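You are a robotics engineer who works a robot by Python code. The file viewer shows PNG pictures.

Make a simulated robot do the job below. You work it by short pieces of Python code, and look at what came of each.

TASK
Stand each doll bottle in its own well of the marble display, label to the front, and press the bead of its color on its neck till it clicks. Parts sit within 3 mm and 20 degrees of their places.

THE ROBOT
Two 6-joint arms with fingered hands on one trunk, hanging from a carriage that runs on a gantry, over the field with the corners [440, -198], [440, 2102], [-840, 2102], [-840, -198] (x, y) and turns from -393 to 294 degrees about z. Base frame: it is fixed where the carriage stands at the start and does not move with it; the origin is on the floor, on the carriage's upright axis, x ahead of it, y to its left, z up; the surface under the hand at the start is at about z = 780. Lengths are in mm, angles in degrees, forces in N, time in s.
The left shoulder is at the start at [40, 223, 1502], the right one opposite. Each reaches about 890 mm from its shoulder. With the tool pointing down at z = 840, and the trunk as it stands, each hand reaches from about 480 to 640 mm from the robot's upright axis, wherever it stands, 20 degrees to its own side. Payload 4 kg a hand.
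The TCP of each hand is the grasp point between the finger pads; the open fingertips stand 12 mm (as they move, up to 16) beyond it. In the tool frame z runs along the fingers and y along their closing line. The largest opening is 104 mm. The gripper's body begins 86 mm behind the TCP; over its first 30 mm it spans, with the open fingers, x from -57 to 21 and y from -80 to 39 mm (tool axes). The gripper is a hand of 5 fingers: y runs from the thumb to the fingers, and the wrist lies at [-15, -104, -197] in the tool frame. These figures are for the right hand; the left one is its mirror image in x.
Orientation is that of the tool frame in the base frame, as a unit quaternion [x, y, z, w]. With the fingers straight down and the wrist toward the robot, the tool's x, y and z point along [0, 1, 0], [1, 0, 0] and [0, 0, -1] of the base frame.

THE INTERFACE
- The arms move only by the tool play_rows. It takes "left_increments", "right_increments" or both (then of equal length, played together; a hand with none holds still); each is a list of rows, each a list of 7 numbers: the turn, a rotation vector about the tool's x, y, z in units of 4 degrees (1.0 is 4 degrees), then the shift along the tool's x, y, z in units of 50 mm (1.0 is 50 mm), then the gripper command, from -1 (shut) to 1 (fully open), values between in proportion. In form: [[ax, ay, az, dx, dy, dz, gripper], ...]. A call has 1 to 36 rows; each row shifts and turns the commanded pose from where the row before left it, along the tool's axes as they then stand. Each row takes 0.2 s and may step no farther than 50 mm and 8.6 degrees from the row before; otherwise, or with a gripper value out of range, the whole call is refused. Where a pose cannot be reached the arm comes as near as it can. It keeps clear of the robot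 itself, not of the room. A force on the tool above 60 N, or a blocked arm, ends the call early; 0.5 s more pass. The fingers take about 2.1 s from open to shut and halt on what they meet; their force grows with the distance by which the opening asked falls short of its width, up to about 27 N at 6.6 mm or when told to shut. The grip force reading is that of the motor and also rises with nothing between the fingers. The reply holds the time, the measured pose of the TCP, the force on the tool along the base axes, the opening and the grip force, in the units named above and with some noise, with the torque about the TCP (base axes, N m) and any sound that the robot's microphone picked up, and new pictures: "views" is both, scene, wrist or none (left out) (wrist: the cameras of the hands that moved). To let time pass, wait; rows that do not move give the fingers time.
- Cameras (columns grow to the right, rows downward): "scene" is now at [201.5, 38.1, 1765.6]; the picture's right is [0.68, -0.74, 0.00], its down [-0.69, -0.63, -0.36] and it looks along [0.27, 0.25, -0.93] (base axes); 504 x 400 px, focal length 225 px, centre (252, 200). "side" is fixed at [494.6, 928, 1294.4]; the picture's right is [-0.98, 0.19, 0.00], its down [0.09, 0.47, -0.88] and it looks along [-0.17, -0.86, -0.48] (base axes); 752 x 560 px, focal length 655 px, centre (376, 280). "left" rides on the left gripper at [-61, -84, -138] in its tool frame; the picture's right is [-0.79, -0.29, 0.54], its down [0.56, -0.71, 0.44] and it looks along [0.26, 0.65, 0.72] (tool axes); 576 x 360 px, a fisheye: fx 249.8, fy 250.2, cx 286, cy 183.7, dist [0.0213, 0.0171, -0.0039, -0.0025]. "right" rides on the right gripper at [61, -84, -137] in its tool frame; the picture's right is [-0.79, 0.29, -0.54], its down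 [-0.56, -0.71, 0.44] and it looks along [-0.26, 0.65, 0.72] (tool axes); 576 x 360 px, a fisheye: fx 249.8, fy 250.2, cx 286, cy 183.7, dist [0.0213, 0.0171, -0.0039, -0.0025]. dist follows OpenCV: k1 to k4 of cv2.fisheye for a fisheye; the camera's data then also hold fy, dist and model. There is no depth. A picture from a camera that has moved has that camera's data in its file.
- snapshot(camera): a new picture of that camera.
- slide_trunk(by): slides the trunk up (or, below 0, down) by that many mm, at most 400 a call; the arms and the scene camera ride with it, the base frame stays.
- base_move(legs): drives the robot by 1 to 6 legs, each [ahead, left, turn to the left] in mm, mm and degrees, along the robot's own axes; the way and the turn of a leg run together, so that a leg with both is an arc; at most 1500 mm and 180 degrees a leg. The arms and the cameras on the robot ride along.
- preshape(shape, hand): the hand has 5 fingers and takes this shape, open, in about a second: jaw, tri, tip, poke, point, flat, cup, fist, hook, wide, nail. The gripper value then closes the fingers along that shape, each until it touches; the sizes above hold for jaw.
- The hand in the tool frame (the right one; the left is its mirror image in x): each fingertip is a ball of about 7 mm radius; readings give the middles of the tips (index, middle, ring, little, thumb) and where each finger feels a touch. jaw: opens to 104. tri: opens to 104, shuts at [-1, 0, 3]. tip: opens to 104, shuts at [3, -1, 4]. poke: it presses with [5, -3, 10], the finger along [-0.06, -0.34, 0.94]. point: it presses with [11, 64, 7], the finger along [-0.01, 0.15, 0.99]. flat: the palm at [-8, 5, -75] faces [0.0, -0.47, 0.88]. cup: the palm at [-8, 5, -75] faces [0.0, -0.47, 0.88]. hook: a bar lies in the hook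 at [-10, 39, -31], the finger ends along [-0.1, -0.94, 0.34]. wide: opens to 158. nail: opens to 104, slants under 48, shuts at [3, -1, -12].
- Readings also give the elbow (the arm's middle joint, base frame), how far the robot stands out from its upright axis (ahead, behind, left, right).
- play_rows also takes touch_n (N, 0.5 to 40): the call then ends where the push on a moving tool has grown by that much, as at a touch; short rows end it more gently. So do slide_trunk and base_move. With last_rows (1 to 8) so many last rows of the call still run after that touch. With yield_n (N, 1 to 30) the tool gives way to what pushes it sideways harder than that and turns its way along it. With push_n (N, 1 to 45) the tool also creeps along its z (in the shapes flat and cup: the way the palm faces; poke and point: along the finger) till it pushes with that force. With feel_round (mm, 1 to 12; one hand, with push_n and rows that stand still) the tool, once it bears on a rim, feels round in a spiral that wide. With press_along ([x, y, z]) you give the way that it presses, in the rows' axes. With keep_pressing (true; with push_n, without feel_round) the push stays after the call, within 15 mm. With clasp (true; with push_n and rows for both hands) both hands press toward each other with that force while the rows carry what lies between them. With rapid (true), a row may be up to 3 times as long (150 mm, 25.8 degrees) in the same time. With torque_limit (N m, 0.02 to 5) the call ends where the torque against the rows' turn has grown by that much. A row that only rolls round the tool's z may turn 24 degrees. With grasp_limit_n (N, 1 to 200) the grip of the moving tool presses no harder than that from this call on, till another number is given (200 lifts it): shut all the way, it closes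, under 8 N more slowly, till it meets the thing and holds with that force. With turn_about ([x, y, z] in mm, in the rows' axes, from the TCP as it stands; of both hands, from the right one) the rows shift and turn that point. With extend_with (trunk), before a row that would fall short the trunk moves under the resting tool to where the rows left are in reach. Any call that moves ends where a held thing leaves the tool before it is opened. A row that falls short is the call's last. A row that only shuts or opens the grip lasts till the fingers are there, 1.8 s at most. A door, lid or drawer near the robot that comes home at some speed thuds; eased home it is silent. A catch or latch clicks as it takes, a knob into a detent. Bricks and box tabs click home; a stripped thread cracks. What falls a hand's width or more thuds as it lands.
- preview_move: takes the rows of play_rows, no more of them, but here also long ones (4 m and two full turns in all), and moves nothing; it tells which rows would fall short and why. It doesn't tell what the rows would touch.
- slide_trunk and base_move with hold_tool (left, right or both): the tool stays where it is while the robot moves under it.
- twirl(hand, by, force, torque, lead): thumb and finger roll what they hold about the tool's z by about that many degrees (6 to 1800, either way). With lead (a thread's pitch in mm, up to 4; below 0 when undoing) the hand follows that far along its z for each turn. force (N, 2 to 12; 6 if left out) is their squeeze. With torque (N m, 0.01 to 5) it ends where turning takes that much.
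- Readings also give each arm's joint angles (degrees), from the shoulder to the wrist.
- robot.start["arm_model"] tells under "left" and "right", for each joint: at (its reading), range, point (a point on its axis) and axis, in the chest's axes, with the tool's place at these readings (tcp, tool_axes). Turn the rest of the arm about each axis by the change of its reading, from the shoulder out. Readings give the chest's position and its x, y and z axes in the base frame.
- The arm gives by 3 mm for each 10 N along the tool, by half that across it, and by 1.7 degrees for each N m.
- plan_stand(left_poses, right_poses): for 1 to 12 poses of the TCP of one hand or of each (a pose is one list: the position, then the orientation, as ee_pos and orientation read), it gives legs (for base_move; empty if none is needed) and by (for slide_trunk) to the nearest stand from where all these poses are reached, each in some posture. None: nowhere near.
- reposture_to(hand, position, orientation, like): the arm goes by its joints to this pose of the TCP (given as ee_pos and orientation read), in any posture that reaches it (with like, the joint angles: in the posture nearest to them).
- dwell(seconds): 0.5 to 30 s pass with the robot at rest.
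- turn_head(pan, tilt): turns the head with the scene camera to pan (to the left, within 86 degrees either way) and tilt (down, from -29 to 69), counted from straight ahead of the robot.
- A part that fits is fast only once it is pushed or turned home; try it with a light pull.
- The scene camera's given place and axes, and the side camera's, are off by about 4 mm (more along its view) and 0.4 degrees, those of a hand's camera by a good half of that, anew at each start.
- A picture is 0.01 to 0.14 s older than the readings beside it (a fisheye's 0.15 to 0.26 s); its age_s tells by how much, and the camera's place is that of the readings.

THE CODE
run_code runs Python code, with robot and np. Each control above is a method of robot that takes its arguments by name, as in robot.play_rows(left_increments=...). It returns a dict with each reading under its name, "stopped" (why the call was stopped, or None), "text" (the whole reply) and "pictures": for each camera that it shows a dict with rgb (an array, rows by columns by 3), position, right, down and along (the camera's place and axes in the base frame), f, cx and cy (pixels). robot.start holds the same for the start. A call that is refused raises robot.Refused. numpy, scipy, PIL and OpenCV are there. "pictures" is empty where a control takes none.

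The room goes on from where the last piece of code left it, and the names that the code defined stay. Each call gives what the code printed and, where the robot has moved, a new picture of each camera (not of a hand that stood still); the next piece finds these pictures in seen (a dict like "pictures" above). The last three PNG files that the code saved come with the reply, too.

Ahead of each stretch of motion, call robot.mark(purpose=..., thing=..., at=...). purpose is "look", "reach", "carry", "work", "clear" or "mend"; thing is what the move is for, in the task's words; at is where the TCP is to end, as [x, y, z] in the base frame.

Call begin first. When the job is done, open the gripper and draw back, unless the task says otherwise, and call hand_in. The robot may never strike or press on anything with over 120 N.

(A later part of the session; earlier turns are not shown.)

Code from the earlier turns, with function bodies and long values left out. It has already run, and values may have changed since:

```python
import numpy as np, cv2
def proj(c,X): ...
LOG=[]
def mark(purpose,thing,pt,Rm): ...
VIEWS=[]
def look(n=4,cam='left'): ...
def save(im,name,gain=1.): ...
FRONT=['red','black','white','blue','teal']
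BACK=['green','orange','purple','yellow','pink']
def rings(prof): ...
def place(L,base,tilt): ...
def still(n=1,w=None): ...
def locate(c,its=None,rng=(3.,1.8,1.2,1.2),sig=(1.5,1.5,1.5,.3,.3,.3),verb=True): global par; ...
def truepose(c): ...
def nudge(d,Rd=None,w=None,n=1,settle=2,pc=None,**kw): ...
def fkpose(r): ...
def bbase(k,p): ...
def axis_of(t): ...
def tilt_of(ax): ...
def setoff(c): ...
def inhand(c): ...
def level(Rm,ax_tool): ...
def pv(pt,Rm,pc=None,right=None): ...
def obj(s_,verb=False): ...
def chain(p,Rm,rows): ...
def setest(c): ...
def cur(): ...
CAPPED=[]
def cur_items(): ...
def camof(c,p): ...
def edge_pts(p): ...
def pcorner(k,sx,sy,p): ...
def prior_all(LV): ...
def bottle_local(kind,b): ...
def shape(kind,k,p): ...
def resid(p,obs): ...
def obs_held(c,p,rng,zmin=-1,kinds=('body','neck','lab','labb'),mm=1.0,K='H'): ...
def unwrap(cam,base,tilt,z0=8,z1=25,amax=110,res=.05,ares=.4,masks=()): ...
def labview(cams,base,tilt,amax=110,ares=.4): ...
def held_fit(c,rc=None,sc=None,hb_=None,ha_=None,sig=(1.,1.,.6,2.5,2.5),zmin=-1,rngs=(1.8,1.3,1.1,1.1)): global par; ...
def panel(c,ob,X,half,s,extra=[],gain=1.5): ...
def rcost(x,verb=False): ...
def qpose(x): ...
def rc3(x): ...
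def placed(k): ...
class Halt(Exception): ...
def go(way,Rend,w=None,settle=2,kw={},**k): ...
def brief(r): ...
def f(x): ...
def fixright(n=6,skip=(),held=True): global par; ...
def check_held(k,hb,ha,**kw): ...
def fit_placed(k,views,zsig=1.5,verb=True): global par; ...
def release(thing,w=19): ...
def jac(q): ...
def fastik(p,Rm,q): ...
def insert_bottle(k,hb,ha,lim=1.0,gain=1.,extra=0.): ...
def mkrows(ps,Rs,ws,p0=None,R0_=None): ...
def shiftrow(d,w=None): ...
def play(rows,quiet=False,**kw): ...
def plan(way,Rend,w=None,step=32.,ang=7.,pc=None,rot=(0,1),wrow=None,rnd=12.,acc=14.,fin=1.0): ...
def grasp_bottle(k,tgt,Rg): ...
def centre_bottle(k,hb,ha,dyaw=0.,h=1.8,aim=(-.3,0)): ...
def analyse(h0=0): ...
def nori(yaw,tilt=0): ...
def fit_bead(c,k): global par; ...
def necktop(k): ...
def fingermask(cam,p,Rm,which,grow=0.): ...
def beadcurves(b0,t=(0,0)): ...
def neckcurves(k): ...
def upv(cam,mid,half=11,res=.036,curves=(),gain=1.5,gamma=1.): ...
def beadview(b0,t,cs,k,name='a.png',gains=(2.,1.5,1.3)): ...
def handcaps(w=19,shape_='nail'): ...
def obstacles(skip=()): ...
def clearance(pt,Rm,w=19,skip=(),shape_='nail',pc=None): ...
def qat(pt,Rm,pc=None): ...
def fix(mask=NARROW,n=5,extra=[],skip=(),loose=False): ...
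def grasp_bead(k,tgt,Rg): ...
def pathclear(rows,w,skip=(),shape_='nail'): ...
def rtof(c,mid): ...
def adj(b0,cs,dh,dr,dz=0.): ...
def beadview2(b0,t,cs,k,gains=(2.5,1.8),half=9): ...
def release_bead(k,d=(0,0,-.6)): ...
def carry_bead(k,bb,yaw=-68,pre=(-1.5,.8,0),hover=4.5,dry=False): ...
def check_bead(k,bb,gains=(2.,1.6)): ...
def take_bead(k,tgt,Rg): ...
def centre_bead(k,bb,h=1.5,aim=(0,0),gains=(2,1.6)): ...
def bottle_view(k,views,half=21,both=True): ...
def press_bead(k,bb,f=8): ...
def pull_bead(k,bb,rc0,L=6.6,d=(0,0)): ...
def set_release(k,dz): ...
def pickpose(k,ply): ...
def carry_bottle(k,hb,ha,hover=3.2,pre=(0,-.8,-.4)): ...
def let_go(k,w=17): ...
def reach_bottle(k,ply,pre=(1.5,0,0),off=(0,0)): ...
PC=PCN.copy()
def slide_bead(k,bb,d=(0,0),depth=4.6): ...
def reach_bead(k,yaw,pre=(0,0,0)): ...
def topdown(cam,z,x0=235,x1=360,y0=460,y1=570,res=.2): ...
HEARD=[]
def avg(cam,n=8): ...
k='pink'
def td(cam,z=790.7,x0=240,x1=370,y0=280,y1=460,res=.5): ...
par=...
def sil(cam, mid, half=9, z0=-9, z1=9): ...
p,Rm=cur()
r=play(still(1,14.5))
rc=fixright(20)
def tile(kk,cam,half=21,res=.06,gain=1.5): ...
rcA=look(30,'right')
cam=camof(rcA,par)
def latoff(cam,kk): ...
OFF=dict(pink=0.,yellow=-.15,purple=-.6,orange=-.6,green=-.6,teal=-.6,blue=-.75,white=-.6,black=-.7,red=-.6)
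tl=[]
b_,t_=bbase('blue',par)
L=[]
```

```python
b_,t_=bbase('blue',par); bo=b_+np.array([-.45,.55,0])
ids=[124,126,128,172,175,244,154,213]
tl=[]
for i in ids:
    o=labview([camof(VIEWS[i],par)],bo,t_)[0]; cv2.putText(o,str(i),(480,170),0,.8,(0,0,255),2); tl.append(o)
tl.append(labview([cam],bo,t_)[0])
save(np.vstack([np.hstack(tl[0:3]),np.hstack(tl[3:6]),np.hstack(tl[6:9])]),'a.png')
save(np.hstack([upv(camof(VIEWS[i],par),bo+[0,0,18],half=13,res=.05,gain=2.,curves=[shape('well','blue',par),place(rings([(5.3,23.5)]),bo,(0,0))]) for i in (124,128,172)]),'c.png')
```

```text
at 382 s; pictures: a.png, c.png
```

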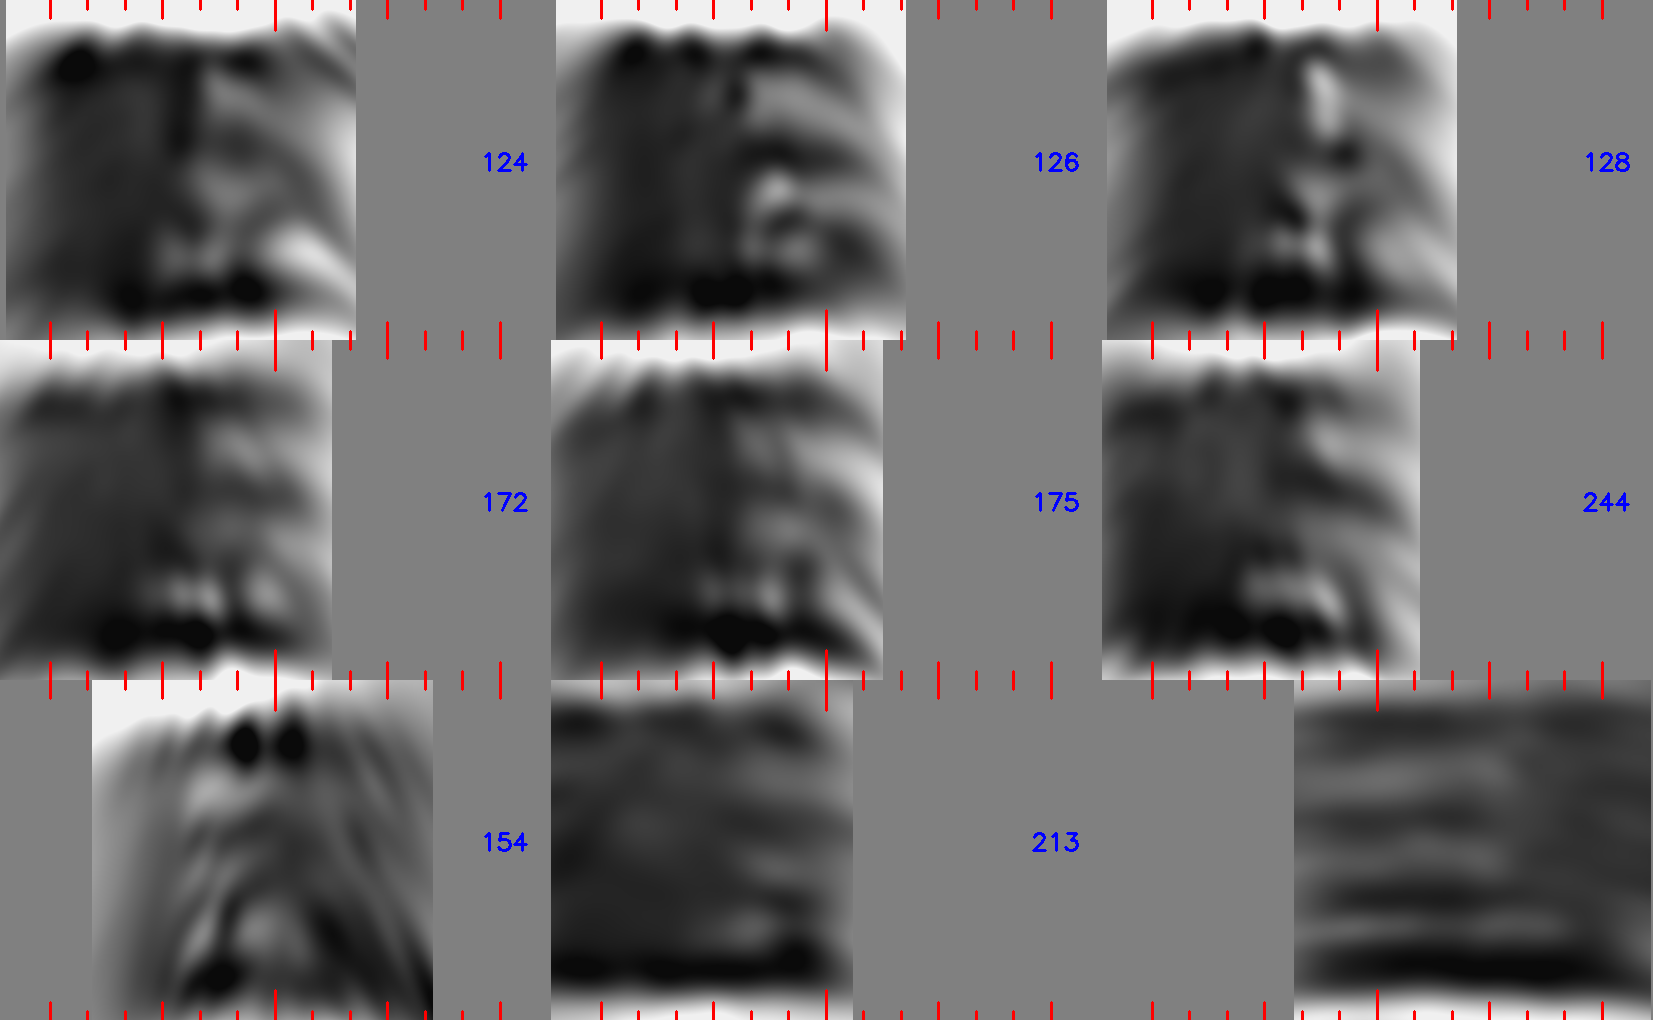

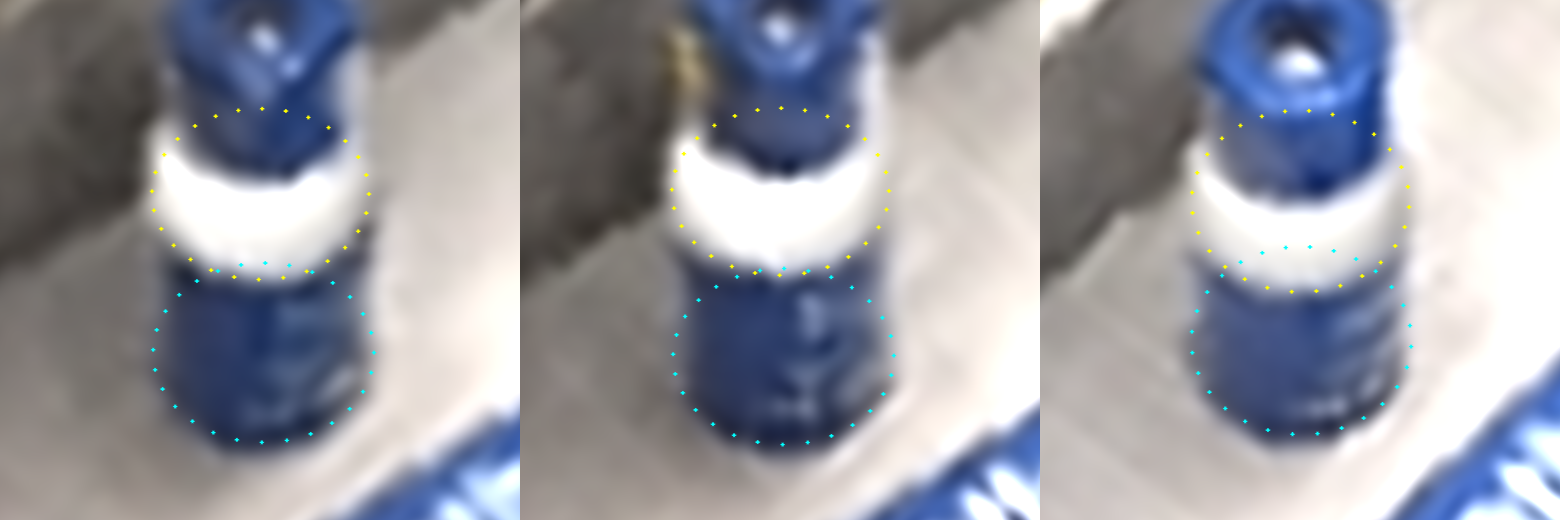

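```python
p,Rm=cur(); pc0=p+Rm@PC
way=[pc0+[0,0,55],np.array([340.,205.,945.])]
kw=dict(w=104,wrow=3,rnd=14,step=35,fin=4.)
rows=plan(way,Rm,**kw); p_,R_=cur()
for r_ in rows:
    p_,R_=chain(p_,R_,[r_]); print(np.round(p_+R_@PC),round((r_[6]+1)*52),clearance(p_+R_@PC,R_,14.5))
mark("clear","pink bead",way[-1],Rm)
go(way,Rm,settle=5,**kw)
rc=fixright(16); cam=camof(rc,par)
save(np.vstack([np.hstack([tile(kk,cam,res=.075)[:,20:-20] for kk in row[::-1]]) for row in (BACK,FRONT)]),'a.png')
print([(r_['clock'],[l for l in r_['text'].split('\n') if 'heard' in l]) for _,_,r_ in LOG if 'heard' in r_['text']][-4:],HEARD)
```

```text
[406. 140. 857.] 14 (np.float64(5.5), 'pink top')
[406. 139. 879.] 14 (np.float64(24.7), 'pink top')
[398. 147. 905.] 14 (np.float64(49.3), 'pink top')
[379. 166. 920.] 104 (np.float64(66.5), 'pink top')
[359. 186. 933.] 104 (np.float64(86.3), 'pink top')
[347. 197. 940.] 104 (np.float64(100.1), 'pink top')
[342. 202. 944.] 104 (np.float64(106.6), 'pink top')
[340. 205. 945.] 104 (np.float64(109.4), 'pink top')
t 385.1 pinch [339.26 204.72 944.86] F [0.3, 0.4, 0.5] w 102.3 gf 0.1 idx [-11.1  56.2   3.6] th [  0.2 -59.9   2. ] ['left_mean force: [-0.08, 0.15, 0.04]']
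   rows 13 reading-est [-0.75 -0.26 -0.14]
right cam moved [-0.03 -0.02 -0.02  0.   -0.   -0.  ] 0.26
[(344.4, ['heard: snap']), (371.6, ['heard: snap']), (372.9, ['heard: pop']), (377.7, ['heard: snap'])] []
at 385 s; pictures: scene, left, side, a.png
```

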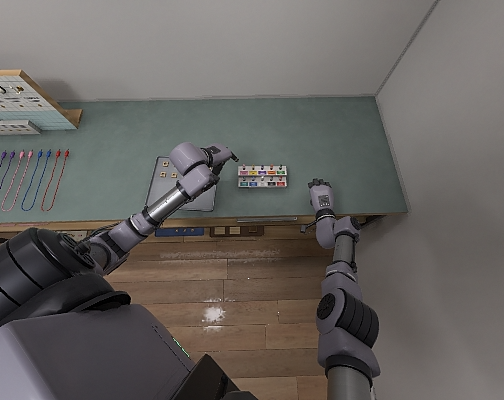

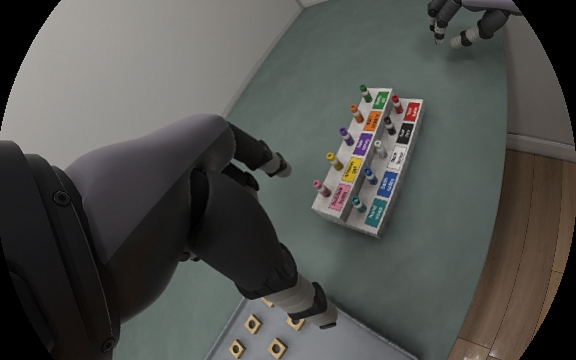

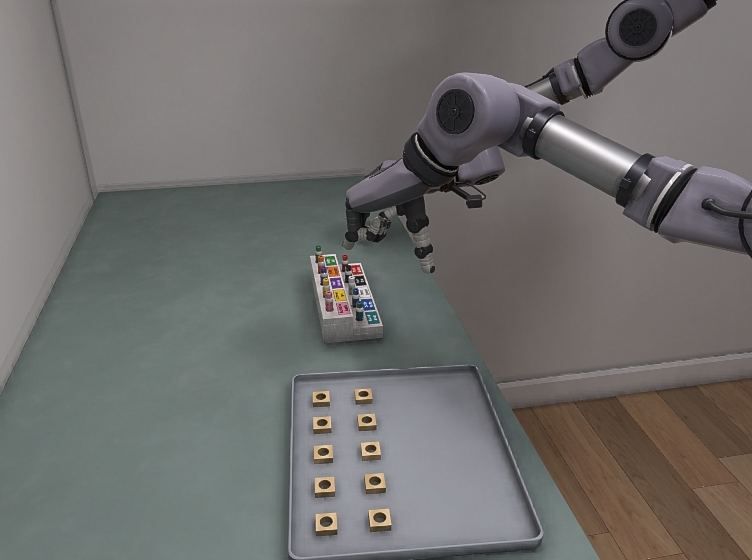

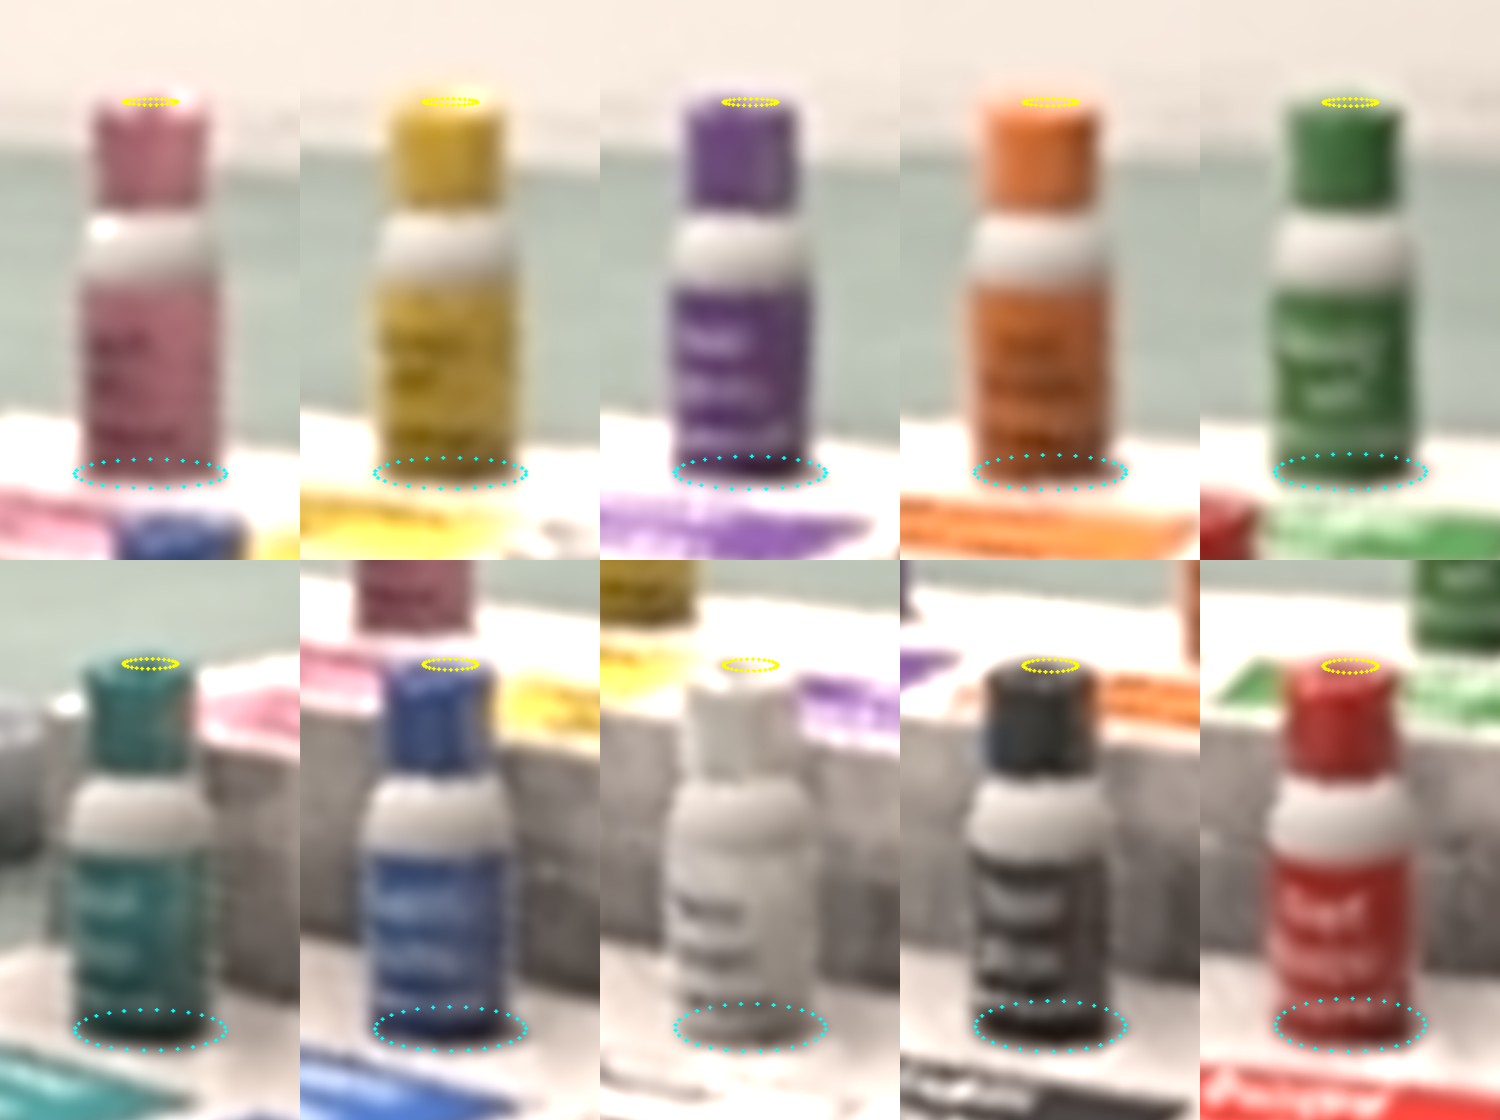

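Request:
hand_in()

```text
Handed in.
```

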